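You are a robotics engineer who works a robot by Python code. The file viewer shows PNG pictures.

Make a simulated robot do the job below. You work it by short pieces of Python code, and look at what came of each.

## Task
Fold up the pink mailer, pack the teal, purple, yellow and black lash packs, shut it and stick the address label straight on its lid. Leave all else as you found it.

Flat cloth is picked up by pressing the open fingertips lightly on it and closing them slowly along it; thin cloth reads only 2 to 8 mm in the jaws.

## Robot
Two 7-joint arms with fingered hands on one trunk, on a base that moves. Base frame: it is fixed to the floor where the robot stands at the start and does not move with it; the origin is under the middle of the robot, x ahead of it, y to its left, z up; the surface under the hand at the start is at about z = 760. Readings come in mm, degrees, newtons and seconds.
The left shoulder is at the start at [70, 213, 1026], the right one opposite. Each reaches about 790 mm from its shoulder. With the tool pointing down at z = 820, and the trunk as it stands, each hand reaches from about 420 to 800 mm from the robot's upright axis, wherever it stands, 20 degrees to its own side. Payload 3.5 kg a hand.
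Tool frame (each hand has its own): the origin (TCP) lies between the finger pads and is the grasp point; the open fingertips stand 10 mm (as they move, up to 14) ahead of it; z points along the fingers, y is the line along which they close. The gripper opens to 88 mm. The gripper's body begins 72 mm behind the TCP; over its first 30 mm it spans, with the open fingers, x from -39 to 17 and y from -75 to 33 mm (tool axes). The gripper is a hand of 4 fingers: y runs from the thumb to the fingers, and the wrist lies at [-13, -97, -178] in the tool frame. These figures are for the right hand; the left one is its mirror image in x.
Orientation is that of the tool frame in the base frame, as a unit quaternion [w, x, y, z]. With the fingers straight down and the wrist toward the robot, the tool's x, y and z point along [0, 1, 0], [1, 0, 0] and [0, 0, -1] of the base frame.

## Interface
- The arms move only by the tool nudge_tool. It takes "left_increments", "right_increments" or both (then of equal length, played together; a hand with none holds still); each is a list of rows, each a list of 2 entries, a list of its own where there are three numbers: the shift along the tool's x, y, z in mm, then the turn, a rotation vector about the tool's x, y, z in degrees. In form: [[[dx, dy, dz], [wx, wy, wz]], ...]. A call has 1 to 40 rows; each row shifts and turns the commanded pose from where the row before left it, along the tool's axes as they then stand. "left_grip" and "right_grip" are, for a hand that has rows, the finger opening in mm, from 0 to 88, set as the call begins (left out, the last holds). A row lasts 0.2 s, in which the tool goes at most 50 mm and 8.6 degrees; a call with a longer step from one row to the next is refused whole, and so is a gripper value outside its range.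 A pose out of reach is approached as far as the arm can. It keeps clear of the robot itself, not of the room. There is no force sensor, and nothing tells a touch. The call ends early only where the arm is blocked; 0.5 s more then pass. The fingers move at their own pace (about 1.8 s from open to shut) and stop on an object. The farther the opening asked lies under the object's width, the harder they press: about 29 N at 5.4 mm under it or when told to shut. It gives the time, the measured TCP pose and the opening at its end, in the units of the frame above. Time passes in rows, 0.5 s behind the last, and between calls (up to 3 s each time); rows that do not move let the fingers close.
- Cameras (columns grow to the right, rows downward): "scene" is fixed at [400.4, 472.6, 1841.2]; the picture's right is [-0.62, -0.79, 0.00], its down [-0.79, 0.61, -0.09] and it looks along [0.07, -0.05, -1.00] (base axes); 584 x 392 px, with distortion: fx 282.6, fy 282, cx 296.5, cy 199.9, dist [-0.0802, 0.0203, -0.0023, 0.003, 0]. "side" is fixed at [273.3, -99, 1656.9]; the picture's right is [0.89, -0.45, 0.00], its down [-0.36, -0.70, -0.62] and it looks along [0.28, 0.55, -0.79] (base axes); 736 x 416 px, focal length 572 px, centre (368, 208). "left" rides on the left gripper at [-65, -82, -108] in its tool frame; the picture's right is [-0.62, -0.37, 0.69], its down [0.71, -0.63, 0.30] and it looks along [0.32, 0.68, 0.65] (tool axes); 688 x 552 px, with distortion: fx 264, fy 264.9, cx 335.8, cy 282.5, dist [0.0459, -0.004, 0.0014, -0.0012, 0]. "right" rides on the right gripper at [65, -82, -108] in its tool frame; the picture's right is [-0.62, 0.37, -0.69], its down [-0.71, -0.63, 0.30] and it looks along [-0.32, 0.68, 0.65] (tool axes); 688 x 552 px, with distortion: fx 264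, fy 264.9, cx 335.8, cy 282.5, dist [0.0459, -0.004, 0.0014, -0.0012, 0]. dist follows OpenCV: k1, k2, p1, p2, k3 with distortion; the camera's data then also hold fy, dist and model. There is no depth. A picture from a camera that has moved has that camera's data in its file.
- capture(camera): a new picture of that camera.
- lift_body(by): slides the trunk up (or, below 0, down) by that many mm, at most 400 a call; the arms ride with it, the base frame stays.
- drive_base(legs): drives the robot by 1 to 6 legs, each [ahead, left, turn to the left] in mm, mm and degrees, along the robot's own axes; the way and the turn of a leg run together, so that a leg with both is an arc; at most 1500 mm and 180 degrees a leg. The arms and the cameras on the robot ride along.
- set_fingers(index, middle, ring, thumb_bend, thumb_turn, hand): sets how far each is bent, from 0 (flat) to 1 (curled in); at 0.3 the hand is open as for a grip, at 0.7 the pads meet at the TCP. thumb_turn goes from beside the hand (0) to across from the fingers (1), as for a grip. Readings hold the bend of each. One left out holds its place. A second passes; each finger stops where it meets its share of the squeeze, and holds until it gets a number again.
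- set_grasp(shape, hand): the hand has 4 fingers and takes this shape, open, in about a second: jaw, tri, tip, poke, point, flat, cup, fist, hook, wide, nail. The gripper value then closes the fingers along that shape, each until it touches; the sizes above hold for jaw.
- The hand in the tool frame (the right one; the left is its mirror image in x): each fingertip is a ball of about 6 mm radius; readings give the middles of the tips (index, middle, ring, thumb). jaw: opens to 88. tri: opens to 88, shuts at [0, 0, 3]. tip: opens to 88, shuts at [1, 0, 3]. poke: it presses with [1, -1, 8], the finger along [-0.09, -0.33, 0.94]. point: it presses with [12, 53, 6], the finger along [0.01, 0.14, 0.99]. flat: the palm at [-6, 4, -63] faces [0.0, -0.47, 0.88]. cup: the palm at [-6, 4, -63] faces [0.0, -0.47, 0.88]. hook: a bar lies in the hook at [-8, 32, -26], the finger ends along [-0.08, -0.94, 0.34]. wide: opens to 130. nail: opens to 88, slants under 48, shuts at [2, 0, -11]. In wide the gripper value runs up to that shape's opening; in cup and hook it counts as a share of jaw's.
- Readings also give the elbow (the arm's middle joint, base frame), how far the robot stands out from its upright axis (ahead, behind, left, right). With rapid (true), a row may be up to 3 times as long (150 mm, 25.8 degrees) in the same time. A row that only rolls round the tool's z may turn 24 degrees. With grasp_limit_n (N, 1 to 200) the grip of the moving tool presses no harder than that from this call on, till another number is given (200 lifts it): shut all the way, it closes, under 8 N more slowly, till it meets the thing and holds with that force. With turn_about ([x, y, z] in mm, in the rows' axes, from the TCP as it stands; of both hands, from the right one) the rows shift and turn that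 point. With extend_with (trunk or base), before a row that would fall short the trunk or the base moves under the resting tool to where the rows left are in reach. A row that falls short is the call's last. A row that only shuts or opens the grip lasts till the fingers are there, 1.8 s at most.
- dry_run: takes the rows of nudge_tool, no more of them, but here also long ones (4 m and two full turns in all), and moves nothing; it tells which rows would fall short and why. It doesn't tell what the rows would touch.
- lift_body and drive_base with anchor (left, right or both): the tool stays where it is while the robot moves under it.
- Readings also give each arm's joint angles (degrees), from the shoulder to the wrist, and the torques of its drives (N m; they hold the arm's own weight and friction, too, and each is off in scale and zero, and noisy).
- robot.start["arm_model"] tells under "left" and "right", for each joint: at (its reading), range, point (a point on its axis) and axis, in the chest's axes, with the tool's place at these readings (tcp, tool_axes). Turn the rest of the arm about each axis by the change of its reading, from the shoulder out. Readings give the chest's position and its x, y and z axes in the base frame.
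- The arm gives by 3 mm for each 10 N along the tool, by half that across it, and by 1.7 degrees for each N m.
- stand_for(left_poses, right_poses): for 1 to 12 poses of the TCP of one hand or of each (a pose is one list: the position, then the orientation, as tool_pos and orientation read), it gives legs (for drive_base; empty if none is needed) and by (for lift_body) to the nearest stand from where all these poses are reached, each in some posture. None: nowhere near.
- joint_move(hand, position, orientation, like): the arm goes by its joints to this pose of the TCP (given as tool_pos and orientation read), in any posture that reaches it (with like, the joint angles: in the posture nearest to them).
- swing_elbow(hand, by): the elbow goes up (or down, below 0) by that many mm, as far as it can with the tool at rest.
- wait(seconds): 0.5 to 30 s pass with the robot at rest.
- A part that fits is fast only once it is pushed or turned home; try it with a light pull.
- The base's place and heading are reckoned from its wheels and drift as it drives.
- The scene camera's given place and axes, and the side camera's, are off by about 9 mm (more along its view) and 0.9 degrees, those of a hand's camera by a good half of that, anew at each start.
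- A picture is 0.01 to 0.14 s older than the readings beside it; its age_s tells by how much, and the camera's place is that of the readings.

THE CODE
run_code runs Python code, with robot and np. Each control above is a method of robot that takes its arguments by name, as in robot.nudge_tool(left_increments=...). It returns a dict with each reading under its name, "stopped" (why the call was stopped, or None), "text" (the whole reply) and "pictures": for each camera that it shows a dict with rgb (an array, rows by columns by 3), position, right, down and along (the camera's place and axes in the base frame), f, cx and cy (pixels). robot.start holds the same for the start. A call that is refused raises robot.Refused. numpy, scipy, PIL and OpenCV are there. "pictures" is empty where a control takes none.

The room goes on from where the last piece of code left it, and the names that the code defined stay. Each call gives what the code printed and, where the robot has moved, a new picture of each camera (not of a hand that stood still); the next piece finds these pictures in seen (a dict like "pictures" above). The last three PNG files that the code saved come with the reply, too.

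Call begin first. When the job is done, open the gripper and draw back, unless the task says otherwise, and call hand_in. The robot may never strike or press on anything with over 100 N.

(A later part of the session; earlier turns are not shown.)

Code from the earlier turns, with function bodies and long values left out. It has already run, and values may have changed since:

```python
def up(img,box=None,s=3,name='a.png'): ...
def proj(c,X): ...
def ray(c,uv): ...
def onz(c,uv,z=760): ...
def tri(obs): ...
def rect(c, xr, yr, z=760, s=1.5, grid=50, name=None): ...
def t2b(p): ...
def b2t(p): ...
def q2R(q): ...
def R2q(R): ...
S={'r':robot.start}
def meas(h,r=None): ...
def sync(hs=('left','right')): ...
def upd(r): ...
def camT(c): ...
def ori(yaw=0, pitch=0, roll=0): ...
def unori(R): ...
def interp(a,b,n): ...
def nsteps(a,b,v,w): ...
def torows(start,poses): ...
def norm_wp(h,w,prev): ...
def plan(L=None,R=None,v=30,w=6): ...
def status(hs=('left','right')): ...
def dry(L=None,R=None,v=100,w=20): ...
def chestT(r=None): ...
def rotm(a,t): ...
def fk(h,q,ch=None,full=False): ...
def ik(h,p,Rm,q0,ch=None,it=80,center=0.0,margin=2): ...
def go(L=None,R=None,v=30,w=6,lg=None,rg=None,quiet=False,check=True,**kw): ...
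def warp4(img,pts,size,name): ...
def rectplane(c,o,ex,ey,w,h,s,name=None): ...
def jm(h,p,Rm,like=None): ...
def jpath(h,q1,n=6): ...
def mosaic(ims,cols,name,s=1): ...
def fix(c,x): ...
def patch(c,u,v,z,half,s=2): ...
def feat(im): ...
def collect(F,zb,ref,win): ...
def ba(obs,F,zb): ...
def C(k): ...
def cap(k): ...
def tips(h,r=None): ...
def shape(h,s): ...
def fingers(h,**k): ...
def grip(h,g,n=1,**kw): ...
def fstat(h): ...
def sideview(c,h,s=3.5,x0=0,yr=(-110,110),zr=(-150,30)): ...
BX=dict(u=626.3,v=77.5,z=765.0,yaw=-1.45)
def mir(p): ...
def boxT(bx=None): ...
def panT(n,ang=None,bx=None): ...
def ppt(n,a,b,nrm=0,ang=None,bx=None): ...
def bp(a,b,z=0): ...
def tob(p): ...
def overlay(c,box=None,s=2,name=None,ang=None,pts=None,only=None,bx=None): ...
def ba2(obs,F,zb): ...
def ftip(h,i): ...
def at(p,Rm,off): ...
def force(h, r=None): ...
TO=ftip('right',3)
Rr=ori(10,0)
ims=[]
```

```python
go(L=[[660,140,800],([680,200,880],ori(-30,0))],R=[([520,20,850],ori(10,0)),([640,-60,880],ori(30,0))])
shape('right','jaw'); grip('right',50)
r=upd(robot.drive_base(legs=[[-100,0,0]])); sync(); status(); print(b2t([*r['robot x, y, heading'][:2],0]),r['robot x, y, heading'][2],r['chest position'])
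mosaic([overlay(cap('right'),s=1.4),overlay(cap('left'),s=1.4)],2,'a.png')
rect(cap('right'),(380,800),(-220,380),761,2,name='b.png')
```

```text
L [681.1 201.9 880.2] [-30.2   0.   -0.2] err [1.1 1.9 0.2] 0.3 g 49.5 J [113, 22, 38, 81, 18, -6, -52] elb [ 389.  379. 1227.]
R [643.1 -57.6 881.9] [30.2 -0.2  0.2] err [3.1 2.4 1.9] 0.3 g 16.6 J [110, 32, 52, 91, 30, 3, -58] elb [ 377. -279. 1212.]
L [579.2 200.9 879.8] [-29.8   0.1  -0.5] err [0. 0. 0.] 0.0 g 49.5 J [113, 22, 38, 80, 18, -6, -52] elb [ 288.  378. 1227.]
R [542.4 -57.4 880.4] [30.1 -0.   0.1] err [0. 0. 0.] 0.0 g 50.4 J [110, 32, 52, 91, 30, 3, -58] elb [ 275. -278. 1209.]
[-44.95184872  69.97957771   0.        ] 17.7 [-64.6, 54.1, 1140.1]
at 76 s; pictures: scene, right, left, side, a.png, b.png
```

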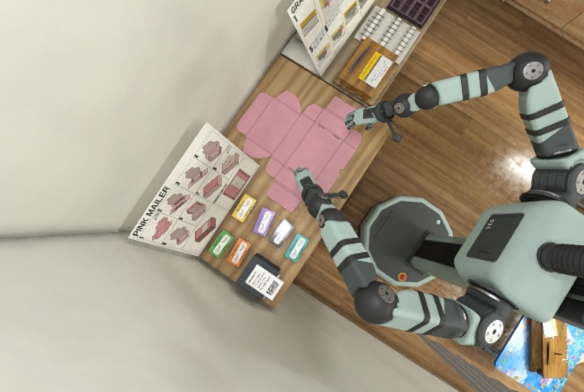

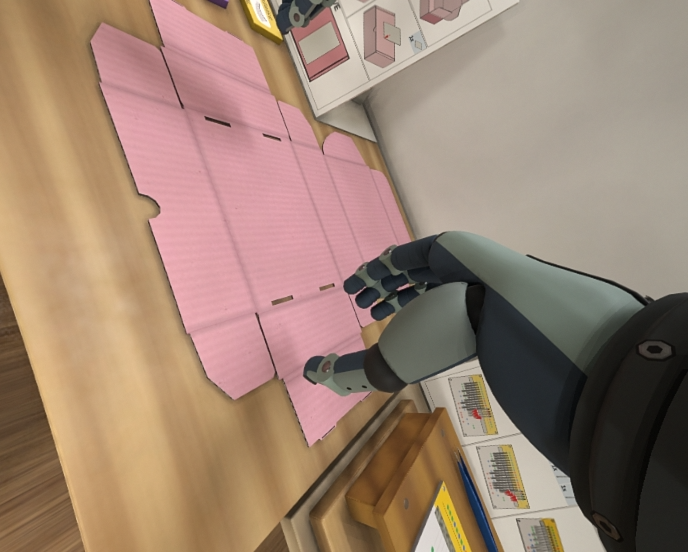

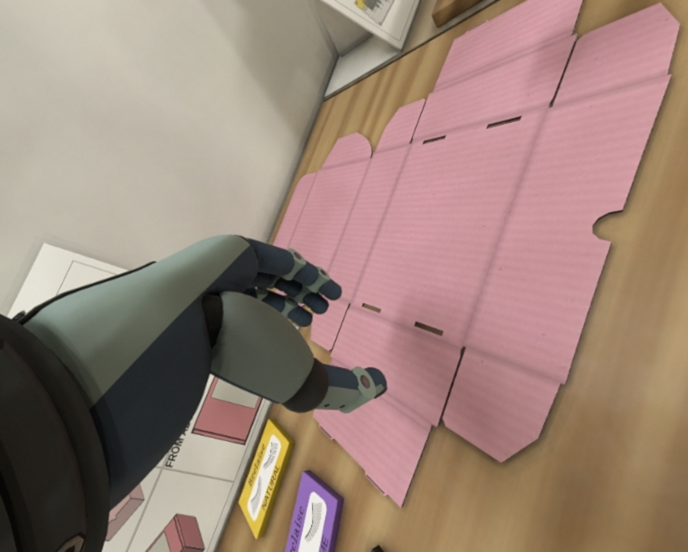

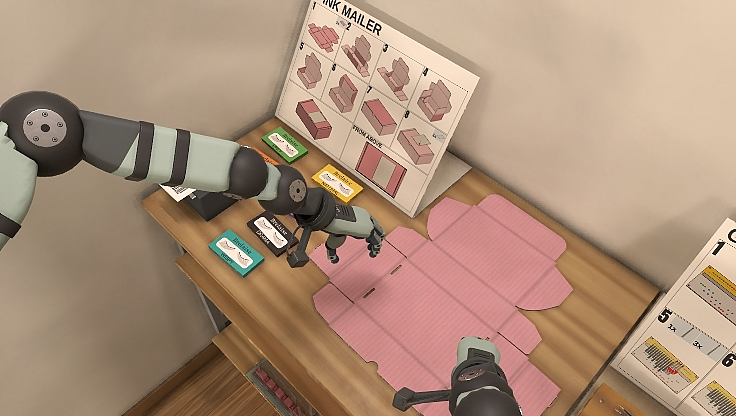

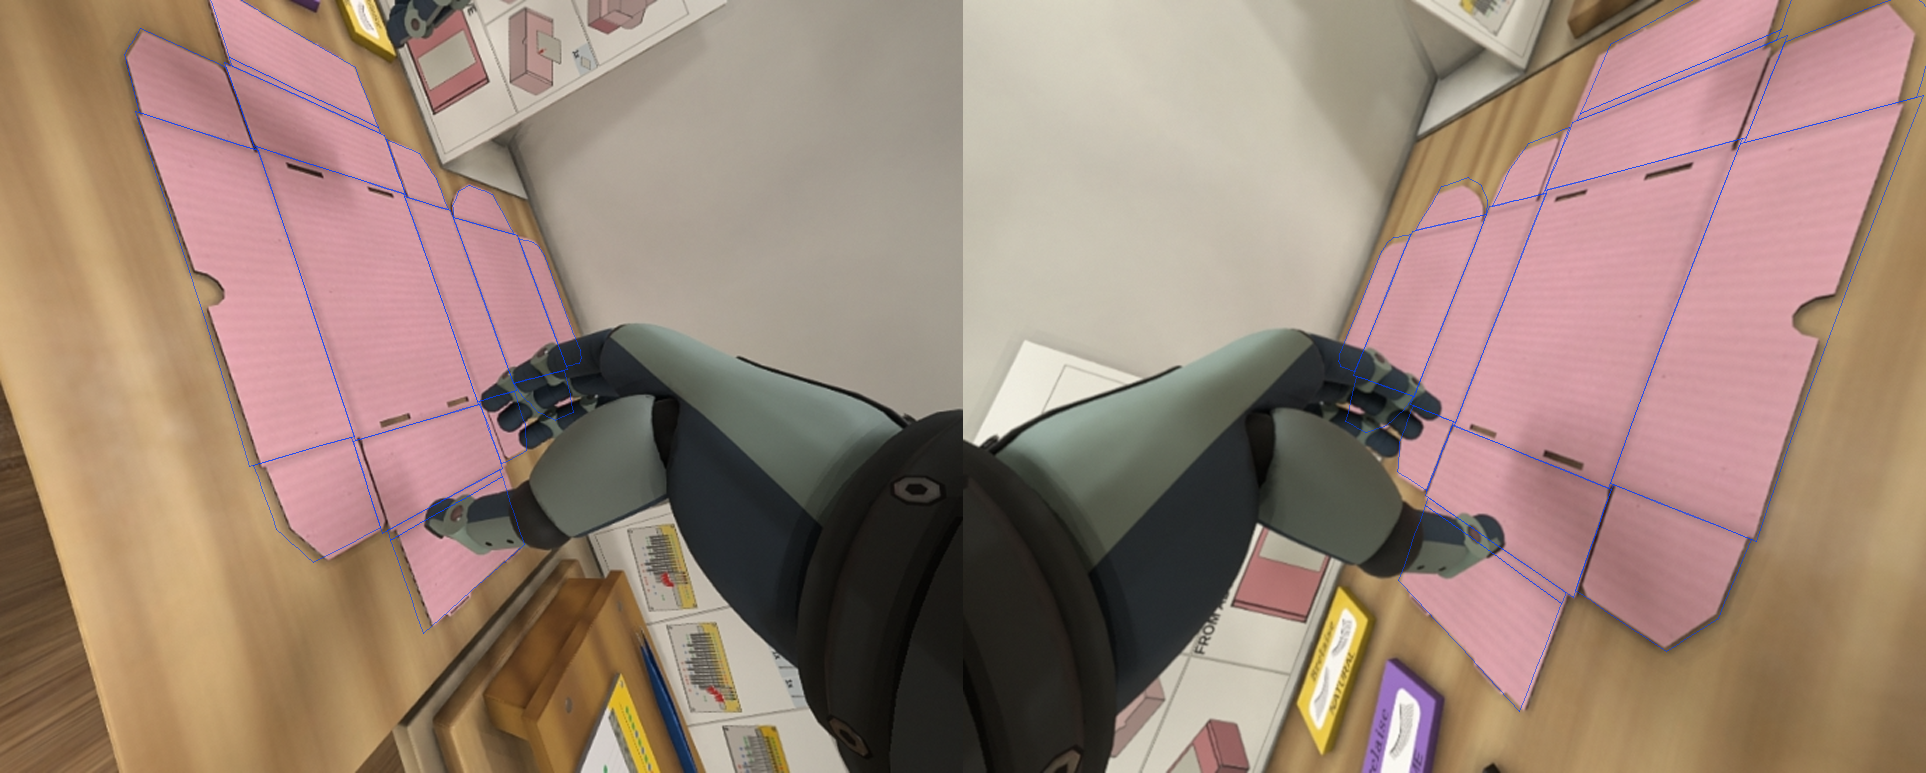

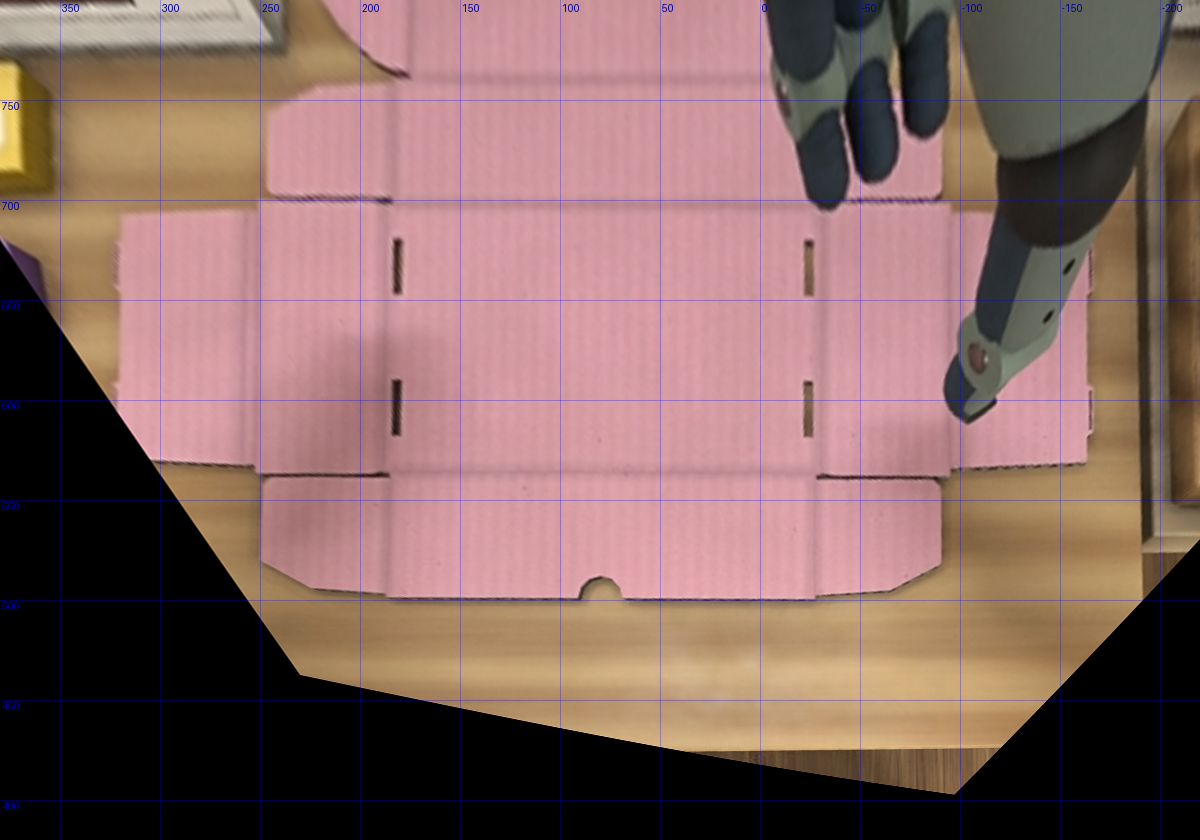

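```python
BX.update(u=630.5,v=78.5,yaw=-0.2)
go(L=[([640,165,800],ori(-20,0)),[640,165,778]],R=[([640,-10,800],ori(20,0)),[640,-10,778]],v=20)
print(force('left'),force('right'))
go(L=[[640,165,770.5]],R=[[640,-10,770]],v=3)
print(force('left'),force('right'))
```

```text
L [640.5 164.8 778.6] [-19.8  -0.1   0.2] err [ 0.5 -0.2  0.6] 0.3 g 49.5 J [90, 4, 38, 44, 18, -10, -45] elb [ 317.  287. 1118.]
R [638.  -13.7 779.8] [19.8 -0.   0. ] err [-2.  -3.7  1.8] 0.2 g 50.4 J [87, 5, 50, 43, 25, -6, -54] elb [ 315. -149. 1105.]
[23.94  0.54  1.96 -2.75 -0.54  0.34  0.09] [16.79  0.29  4.36 -2.08 -0.82  0.21  0.07]
L [642.4 164.2 772.8] [-20.    0.1   0.2] err [ 2.4 -0.8  2.3] 0.3 g 49.1 J [88, 4, 38, 42, 17, -10, -45] elb [ 315.  282. 1112.]
R [638.5 -10.1 772.9] [19.9  0.2 -0.2] err [-1.5 -0.1  2.9] 0.3 g 50.4 J [86, 4, 49, 41, 24, -7, -54] elb [ 312. -141. 1102.]
[21.05 -0.31  1.54 -2.29 -0.25 -0.03  0.06] [15.38  0.35  3.75 -1.58 -0.54  0.09  0.07]
at 80 s; pictures: scene, right, left, side
```

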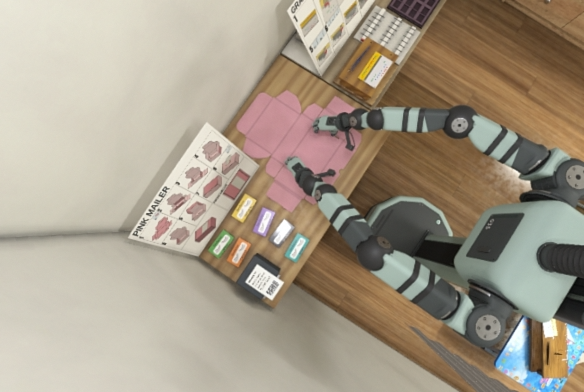

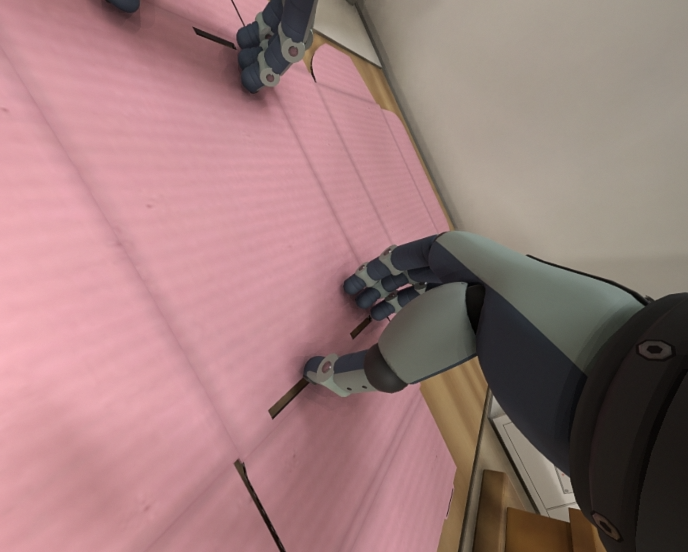

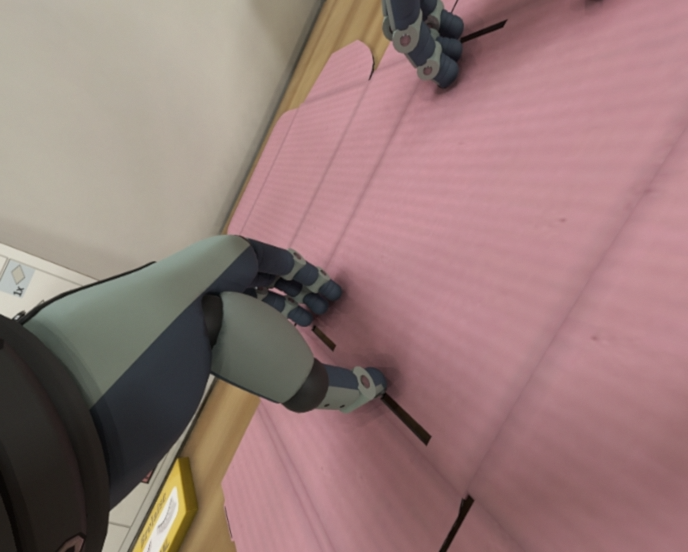

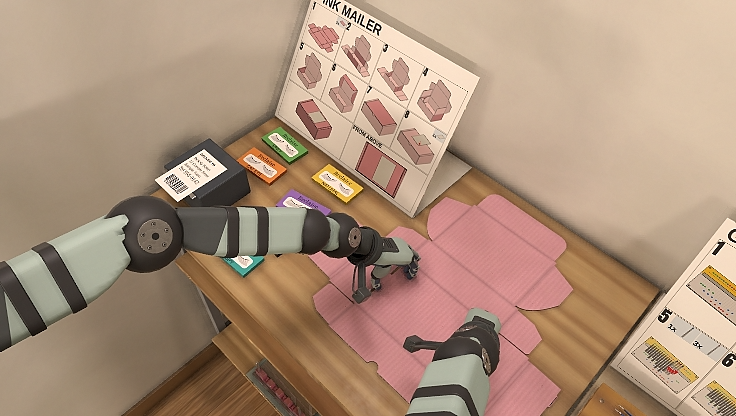

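```python
go(L=[[530,165,770.5]],R=[[530,-10,770]],v=10)
print(force('left'),force('right'))
BX.update(u=520.5)
overlay(cap('side'),(260,170,620,416),3,'a.png',pts=tips('left'))
```

```text
L [531.3 164.2 772.6] [-20.    0.2   0.2] err [ 1.3 -0.8  2.1] 0.2 g 49.1 J [100, 17, 39, 86, 18, 17, -41] elb [ 308.  350. 1171.]
R [527.6 -11.1 772.6] [19.9  0.4 -0.1] err [-2.4 -1.1  2.6] 0.4 g 50.0 J [94, 20, 51, 86, 26, 20, -47] elb [ 302. -223. 1146.]
[ 1.732e+01  3.700e-01  2.450e+00 -1.060e+00 -2.600e-01 -3.000e-02
  1.000e-02] [13.64 -0.15  5.52 -0.34 -0.49 -0.11  0.05]
at 83 s; pictures: scene, right, left, side, a.png
```

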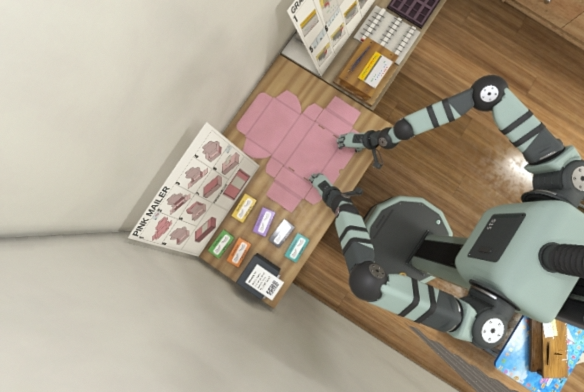

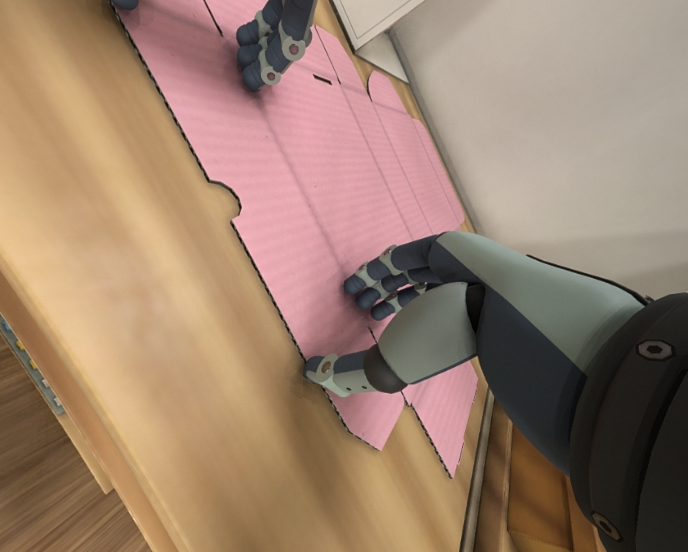

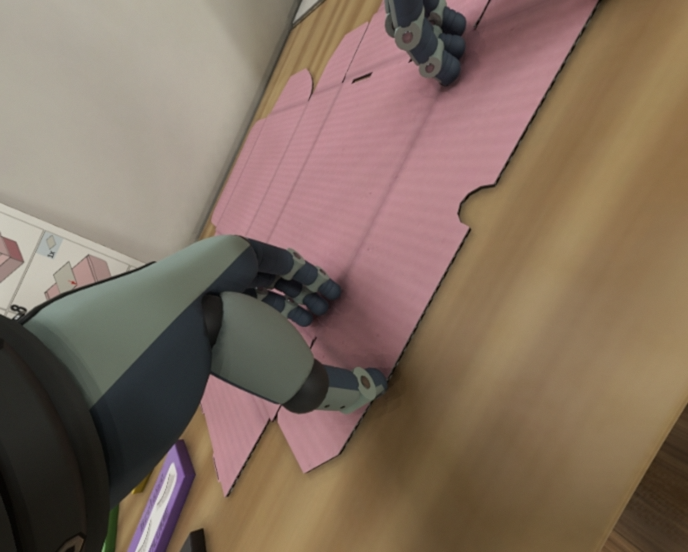

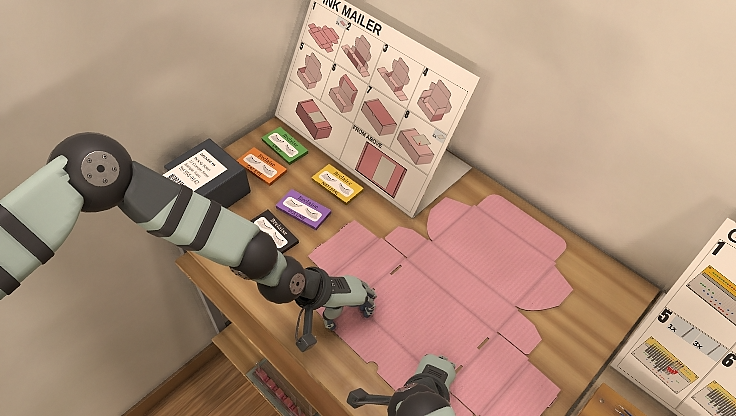

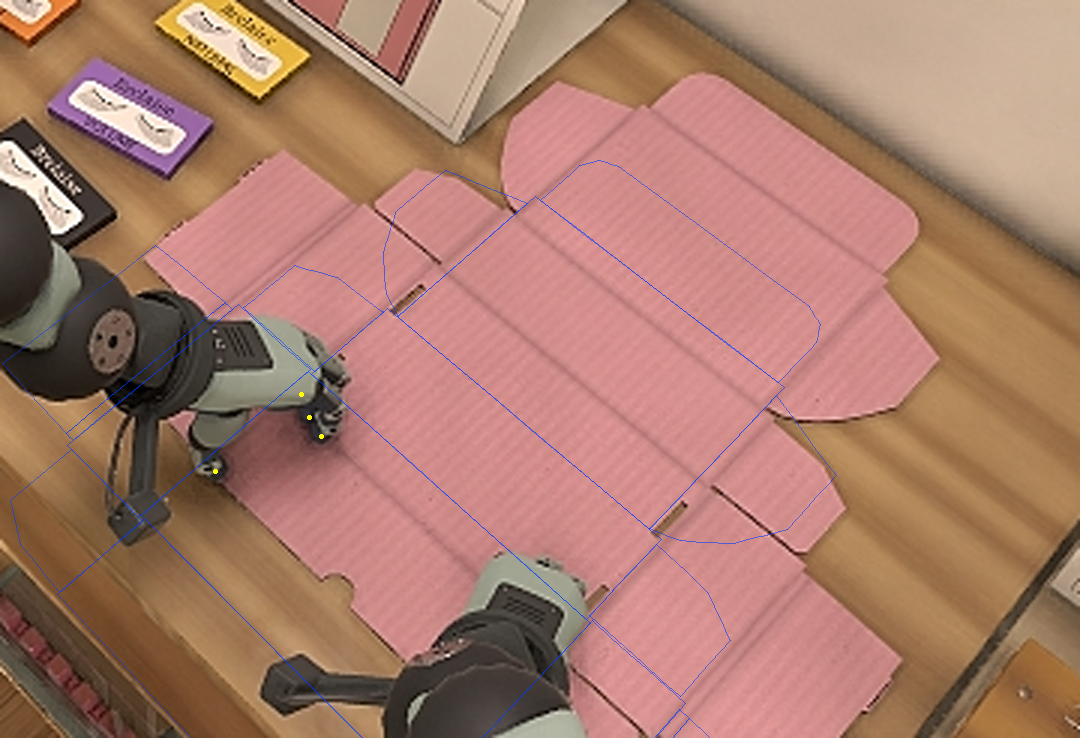

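```python
BX.update(u=630.5)
go(L=[[530,165,830]],R=[[530,-10,830]],quiet=True)
for h in ('left','right'):
    shape(h,'flat'); fstat(h)
    fingers(h,index=.2,middle=.2,ring=.2); fstat(h)
Rl=ori(-15,15); Rr=ori(15,15)
for h,Rm in(('left',Rl),('right',Rr)): print(np.round(np.array(S['r'][h+'_fingertips'])@Rm.T,1))
```

```text
left flat 80.6 [0.03, 0.02, 0.06, 0.34, 0.17] [[-9.0, 78.4, -17.3], [9.5, 87.0, -13.8], [26.9, 75.8, -14.7], [-38.8, 43.8, -37.8]]
left fingers 31.6 [0.19, 0.19, 0.19, 0.33, 0.07] [[-7.1, 62.5, -4.3], [9.5, 64.6, 0.3], [24.2, 63.0, -4.5], [-33.8, 47.0, -39.1]]
right flat 80.4 [0.03, 0.06, 0.08, 0.34, 0.2] [[10.2, 77.8, -17.1], [-8.6, 83.9, -10.3], [-27.7, 74.7, -14.5], [39.7, 44.0, -38.1]]
right fingers 33.9 [0.22, 0.2, 0.2, 0.34, 0.17] [[5.3, 58.2, -2.2], [-9.9, 64.1, 0.6], [-24.9, 62.2, -4.4], [34.9, 47.1, -40.4]]
[[ 55.  -22.1  19.7]
 [ 63.6  -7.7  16.1]
 [ 63.9   7.9  20.7]
 [ 24.8 -42.6  50. ]]
[[52.4 19.5 17.2]
 [62.5  6.5 16. ]
 [63.4 -8.8 20.3]
 [24.8 42.8 51.2]]
at 88 s; pictures: scene, right, left, side
```

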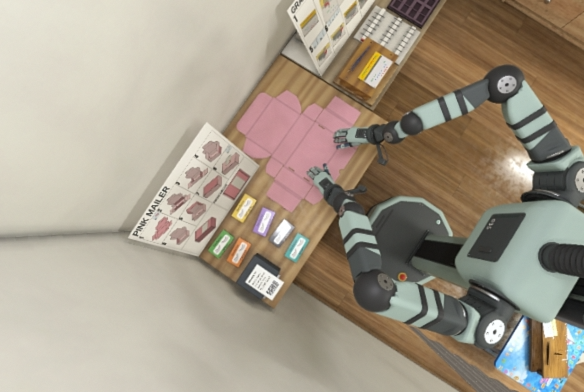

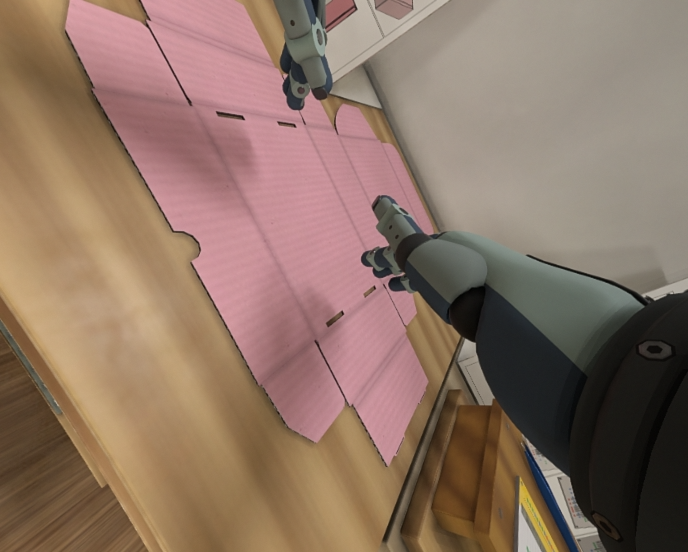

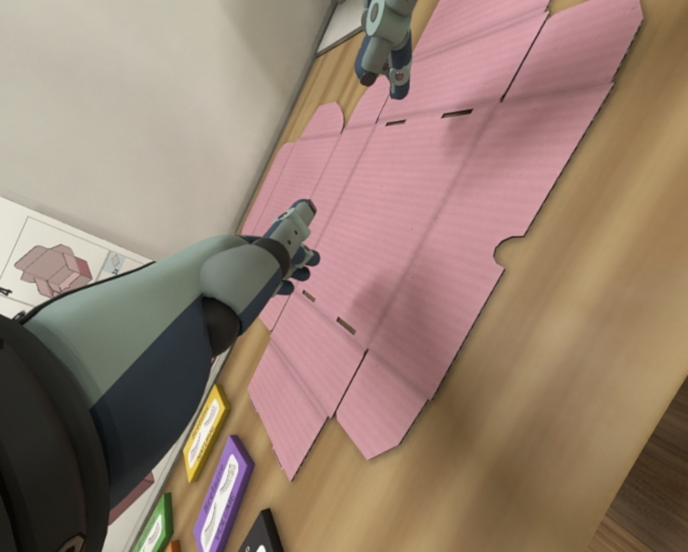

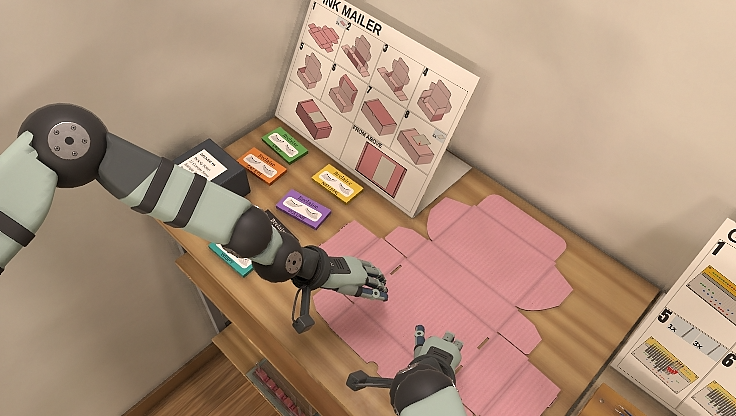

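```python
OL=np.array([9.3,64,0.]); OR=np.array([-9.3,64,0.])
go(L=[at([670,160,785],Rl,OL)],R=[at([670,0,785],Rr,OR)],v=20,quiet=True); t0=force('left'),force('right')
go(L=[at([670,160,765.5],Rl,OL)],R=[at([670,0,764.5],Rr,OR)],v=4); print(np.round(force('left')-t0[0],1),np.round(force('right')-t0[1],1)); print(np.round(tips('left'),1),np.round(tips('right'),1))
go(L=[at([640,160,765.5],Rl,OL)],R=[at([640,0,764.5],Rr,OR)],v=5); print(np.round(force('left')-t0[0],1),np.round(force('right')-t0[1],1))
overlay(cap('side'),(260,170,620,416),3,'a.png',pts=tips('left'))
```

```text
L [607.8 166.1 751.6] [-15.2  15.1   0.5] err [-0.1 -0.9  2.7] 0.5 g 31.7 J [89, 13, 36, 68, 4, 24, -43] elb [ 309.  333. 1119.]
R [606.4  -8.  751.3] [15.  15.2  0. ] err [-1.5 -1.   3.4] 0.2 g 33.6 J [85, 15, 46, 67, 7, 25, -51] elb [ 308. -201. 1102.]
[-2.5 -0.9 -0.6 -0.1  0.2 -0.4 -0. ] [-1.7 -0.8 -0.7 -0.3  0.3 -0.2 -0. ]
[[662.6 143.8 771.4]
 [670.4 158.  768.6]
 [671.6 173.7 772.6]
 [632.3 123.1 801.3]] [[660.5  12.3 770.5]
 [668.8  -0.9 768.5]
 [669.7 -16.8 771.8]
 [631.   34.7 802.6]]
L [577.5 168.6 750.5] [-15.2  15.1   0.5] err [-0.4  1.6  1.6] 0.5 g 31.7 J [91, 15, 35, 78, 3, 30, -44] elb [ 309.  344. 1128.]
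R [577.7  -7.2 751.4] [15.  15.3 -0. ] err [-0.2 -0.2  3.5] 0.3 g 33.7 J [87, 18, 45, 77, 6, 32, -51] elb [ 305. -212. 1109.]
[-2.9 -0.2 -0.4  0.6  0.4 -0.4  0. ] [-3.1 -0.7 -1.   0.9  0.7 -0.7 -0. ]
at 93 s; pictures: scene, right, left, side, a.png
```

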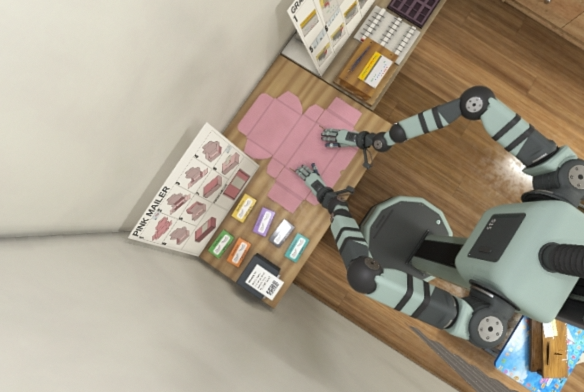

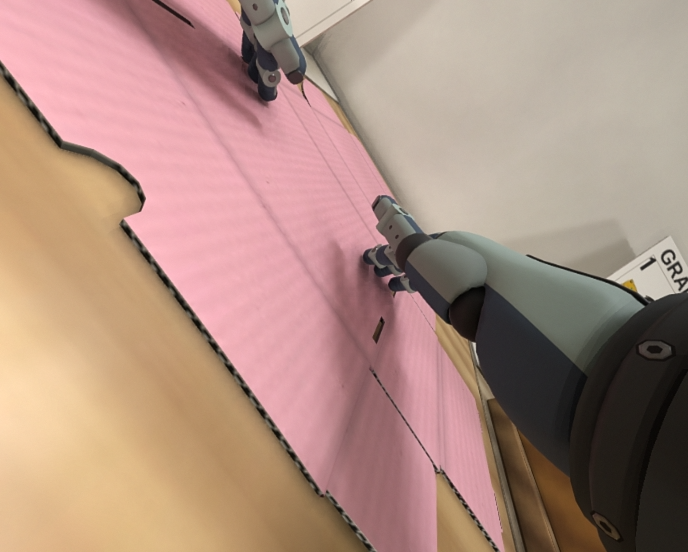

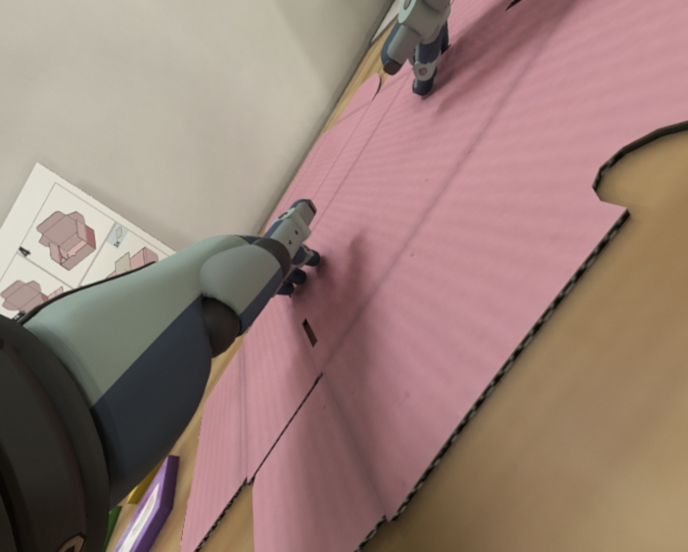

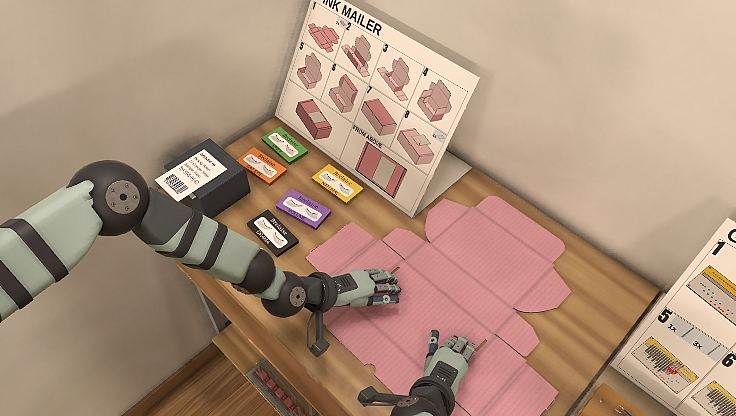

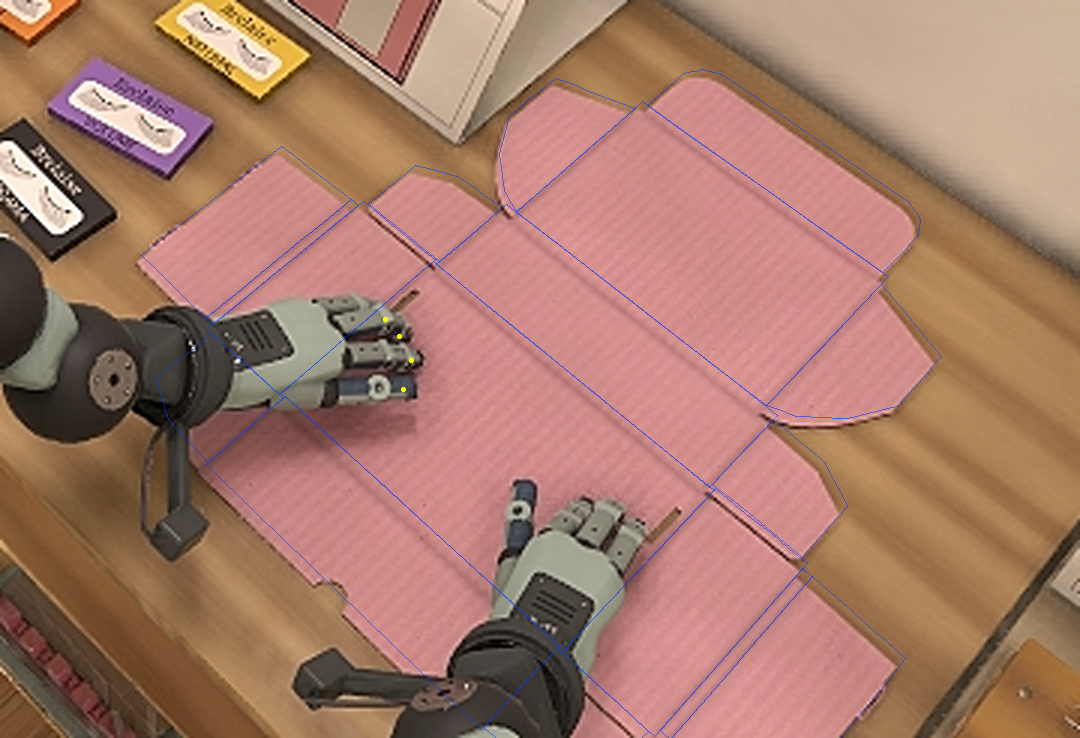

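```python
go(L=[at([640,160,830],Rl,OL)],R=[at([640,0,830],Rr,OR)],quiet=True)
go(L=[([600,230,840],ori(0,0))],R=[([600,-80,840],ori(0,0))],quiet=True)
for h in ('left','right'):
    shape(h,'nail'); grip(h,44,3); fingers(h,thumb_bend=0.15); fstat(h)
rect(cap('right'),(480,800),(-220,380),763,1.6,name='a.png')
rect(cap('left'),(480,800),(-220,380),763,1.6,name='b.png')
```

```text
left fingers 63.4 [0.57, 0.93, 0.95, 0.18, 1.0] [[-0.1, 27.8, -11.5], [6.5, -3.7, -39.7], [21.0, -6.1, -46.3], [17.0, -49.6, -3.8]]
right fingers 63.0 [0.57, 0.93, 0.95, 0.18, 1.0] [[-0.5, 27.4, -11.4], [-7.5, -2.8, -38.8], [-21.0, -6.4, -45.6], [-16.5, -48.1, -2.9]]
at 103 s; pictures: scene, right, left, side, a.png, b.png
```

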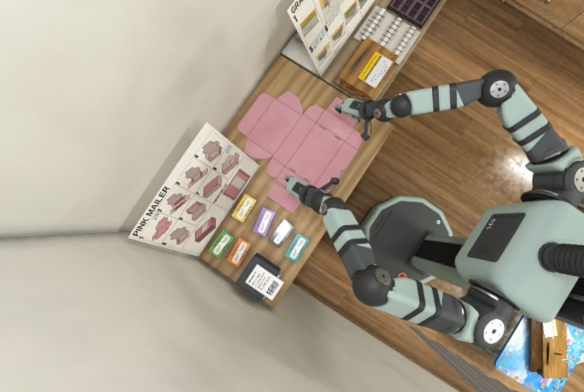

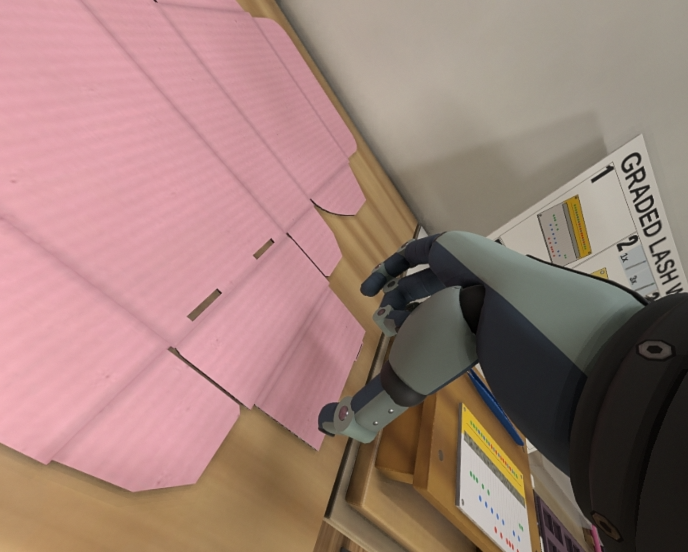

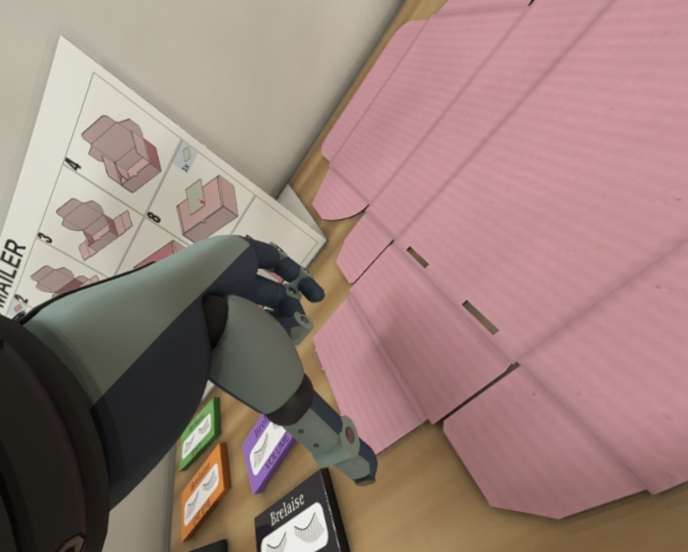

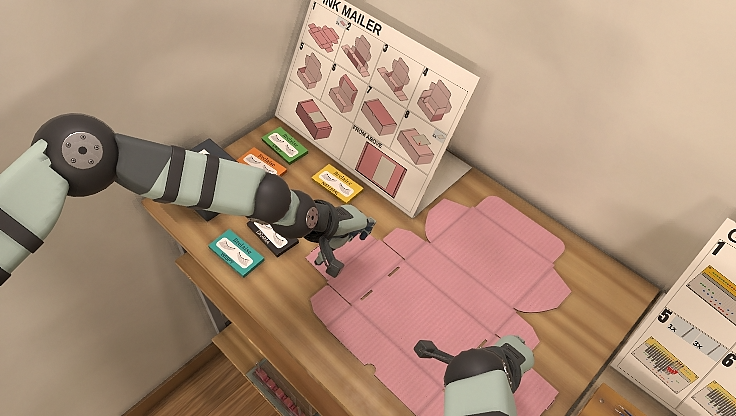

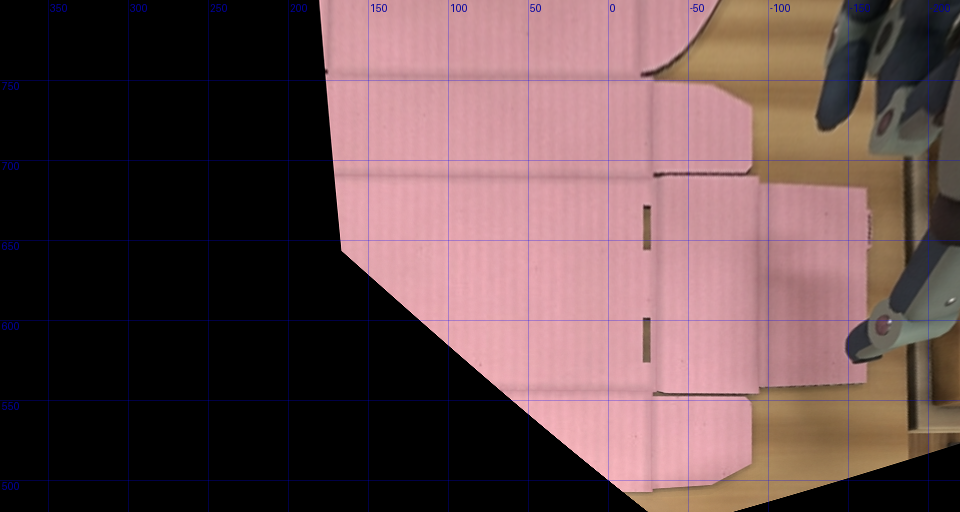

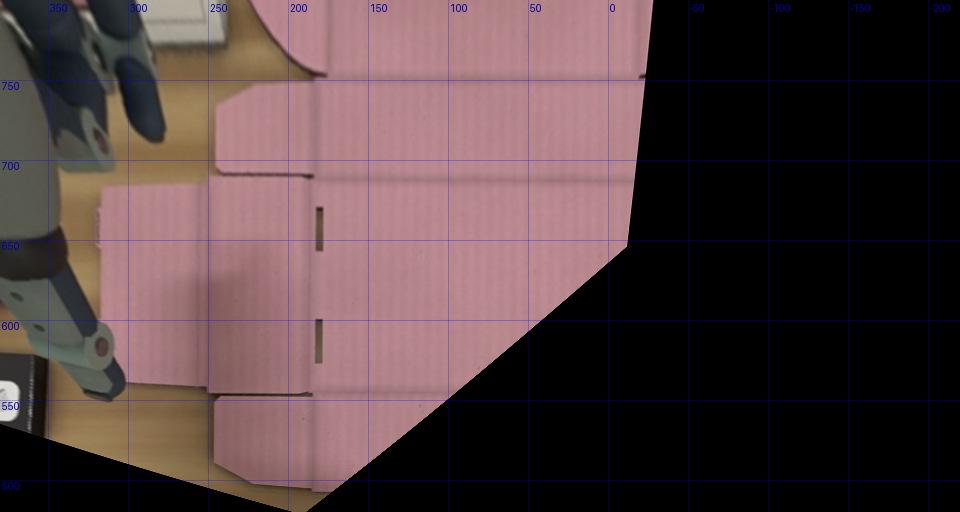

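```python
BX.update(u=622.5,v=78.3,yaw=0.0)
for h in ('left','right'):
    fingers(h,thumb_bend=0.3,thumb_turn=0.35); fstat(h)
OI=np.array([0,27.8,-11.2]); Rz=ori(0,0)
go(L=[at([699,280,790],Rz,OI),at([699,280,774],Rz,OI)],R=[at([699,-122,790],Rz,OI),at([699,-122,774],Rz,OI)],v=15); t0=force('left'),force('right')
for z in (768,766.5,765.5):
    go(L=[at([699,280,z+0.5],Rz,OI)],R=[at([699,-122,z],Rz,OI)],v=4,quiet=True); print(np.round(force('left')-t0[0],1),np.round(force('right')-t0[1],1)); print(np.round(tips('left')[0],1),np.round(tips('right')[0],1))
go(L=[at([665,280,766],Rz,OI)],R=[at([665,-122,765.5],Rz,OI)],v=4); print(np.round(force('left')-t0[0],1),np.round(force('right')-t0[1],1))
overlay(cap('side'),(260,170,620,416),3,'a.png',pts=tips('left'))
```

```text
left fingers 74.5 [0.57, 0.93, 0.95, 0.3, 0.65] [[-0.1, 27.8, -11.5], [6.5, -3.7, -39.7], [21.0, -6.1, -46.3], [-43.1, -51.3, -7.9]]
right fingers 71.6 [0.57, 0.93, 0.95, 0.29, 0.71] [[-0.5, 27.4, -11.4], [-7.5, -2.8, -38.8], [-21.0, -6.4, -45.6], [36.1, -50.9, -5.6]]
L [674.9 280.9 761.8] [0.  0.3 0. ] err [ 3.7  0.9 -1. ] 0.3 g 87.8 J [76, 2, 25, 13, 15, -23, -27] elb [ 300.  283. 1049.]
R [ 674.2 -122.5  762.9] [ 0.1  0.2 -0. ] err [ 3.  -0.5  0.1] 0.2 g 87.7 J [76, 0, 30, 12, 19, -22, -32] elb [ 298. -127. 1051.]
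[-0.1  0.2 -0.2 -0.1  0.   0.  -0. ] [ 0.3  0.6  0.2 -0.   0.2  0.1 -0. ]
[702.2 279.6 767.7] [ 701.  -124.   768.6]
[-1.9 -0.6 -0.5 -0.1 -0.1 -0.1  0.1] [-0.9  0.  -0.1 -0.4  0.1  0.  -0. ]
[701.7 280.6 768.6] [ 700.7 -122.6  767.9]
[-2.6  0.2 -0.6 -0.   0.2 -0.2  0. ] [-2.1  0.2 -0.4 -0.   0.4 -0.3 -0. ]
[701.5 281.1 768.5] [ 700.5 -123.1  767.5]
L [636.9 279.8 755.7] [0.1 0.3 0.1] err [-0.3 -0.2  0.9] 0.4 g 88.2 J [92, 7, 16, 50, 9, -4, -16] elb [ 314.  315. 1127.]
R [ 635.8 -122.2  754.4] [0.1 0.3 0.1] err [-1.4 -0.2  0.1] 0.4 g 88.5 J [91, 8, 22, 50, 13, -3, -20] elb [ 311. -172. 1126.]
[-2.3 -0.6  0.4  0.4  0.2 -0.2 -0. ] [-2.5  0.7  1.1  2.1  0.5 -0.4 -0. ]
at 113 s; pictures: scene, right, left, side, a.png
```

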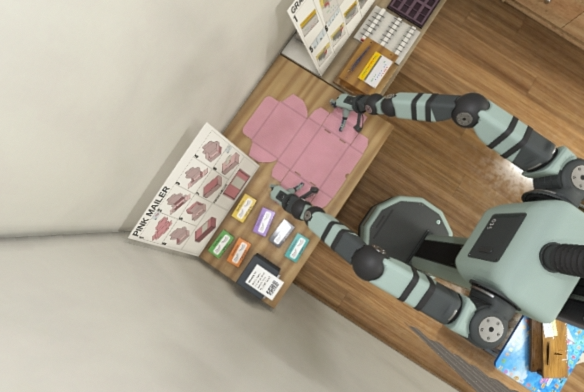

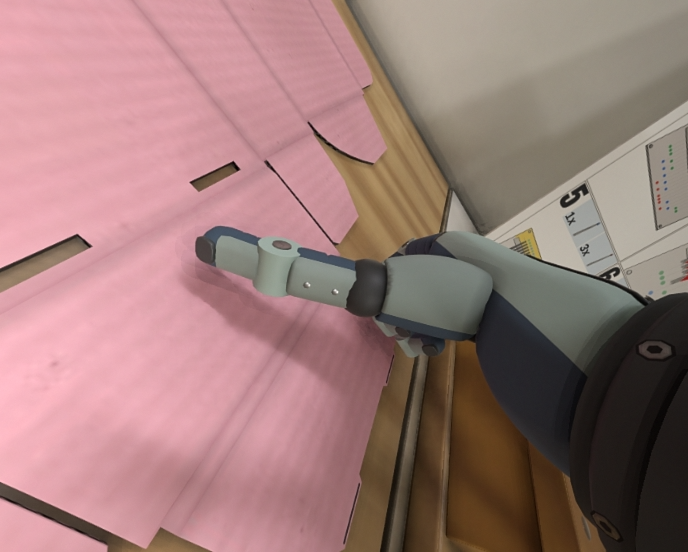

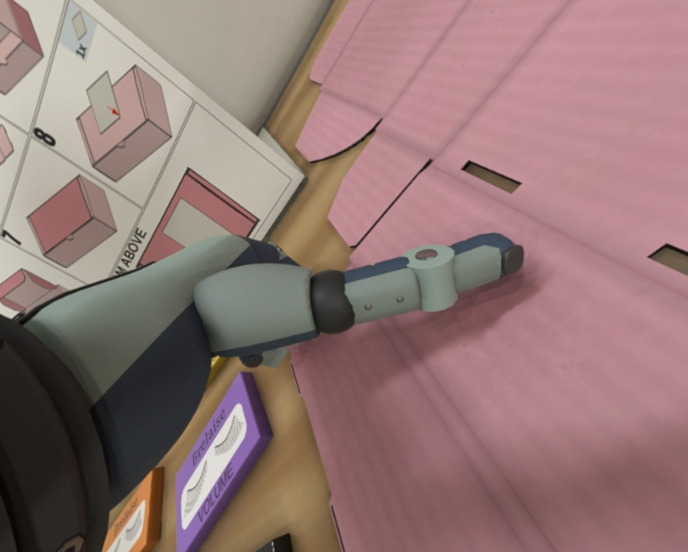

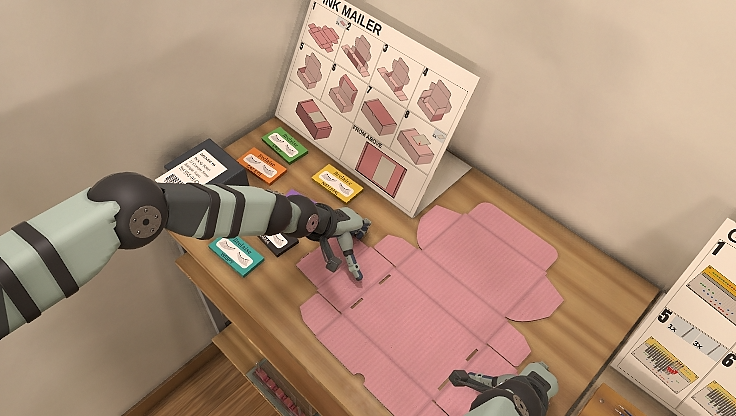

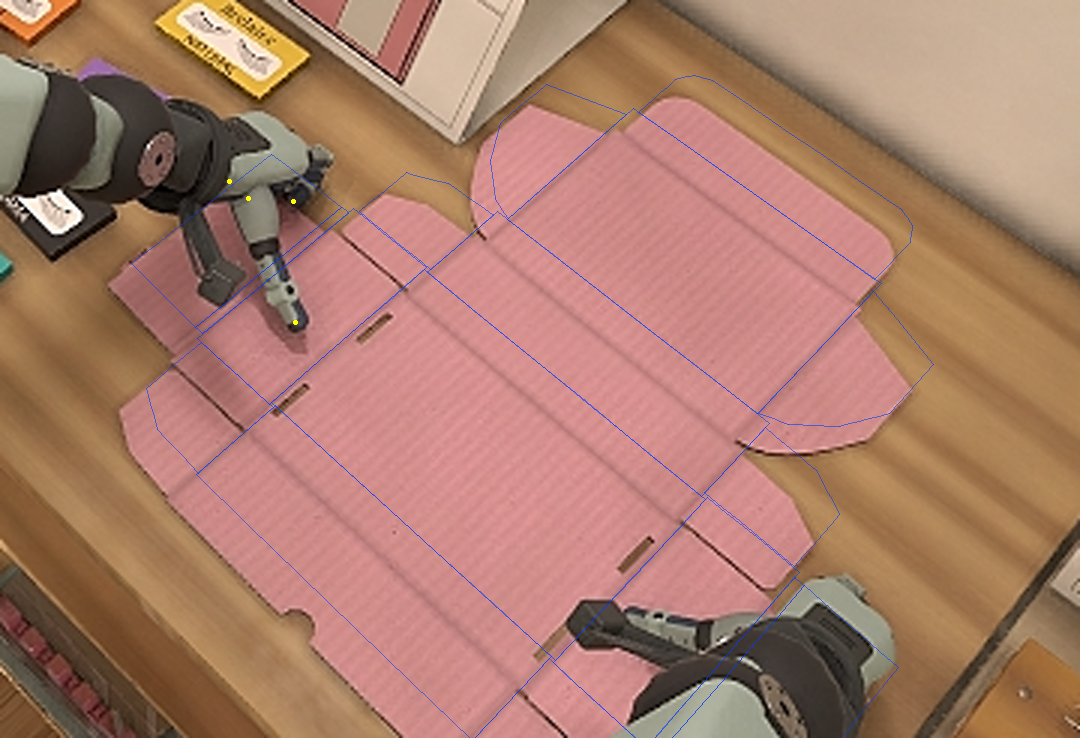

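```python
go(L=[at([585,280,766],Rz,OI)],R=[at([585,-122,765.5],Rz,OI)],v=6); fstat('left')
go(L=[at([592,280,768],Rz,OI),at([592,280,830],Rz,OI),([530,200,850],ori(-30,0))],R=[at([592,-122,768],Rz,OI),at([592,-122,830],Rz,OI),([480,-60,850],ori(30,0))],v=20)
BX.update(u=518.5)
shape('left','jaw'); grip('left',50)
shape('right','nail'); grip('right',44,3); fingers('right',index=0.93); robot.wait(seconds=1)
rect(cap('right'),(370,700),(-220,380),763,1.6,name='a.png')
overlay(cap('side'),(240,170,620,416),3,'b.png')
```

```text
L [557.2 280.3 756.1] [-0.   0.3  0.1] err [-0.   0.3  1.3] 0.4 g 88.2 J [103, 12, 15, 81, 9, 15, -15] elb [ 310.  335. 1186.]
R [ 556.4 -123.2  755.6] [0.1 0.3 0.2] err [-0.8 -1.2  1.3] 0.4 g 88.5 J [102, 14, 21, 81, 14, 16, -17] elb [ 308. -202. 1180.]
left fingers 88.2 [0.56, 0.93, 0.95, 0.36, 0.38] [[-0.1, 27.8, -11.5], [6.5, -3.7, -39.7], [21.0, -6.1, -46.3], [-73.2, -41.7, -30.7]]
L [528.1 200.6 851.1] [-30.2   0.    0.6] err [-1.9  0.6  1.1] 0.6 g 87.7 J [120, 10, 14, 94, -4, 5, -37] elb [ 289.  330. 1270.]
R [478.8 -63.1 850.1] [29.8  0.3  0.1] err [-1.2 -3.1  0.1] 0.4 g 87.9 J [123, 17, 18, 107, 0, 13, -41] elb [ 274. -224. 1276.]
at 127 s; pictures: scene, right, left, side, a.png, b.png
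```

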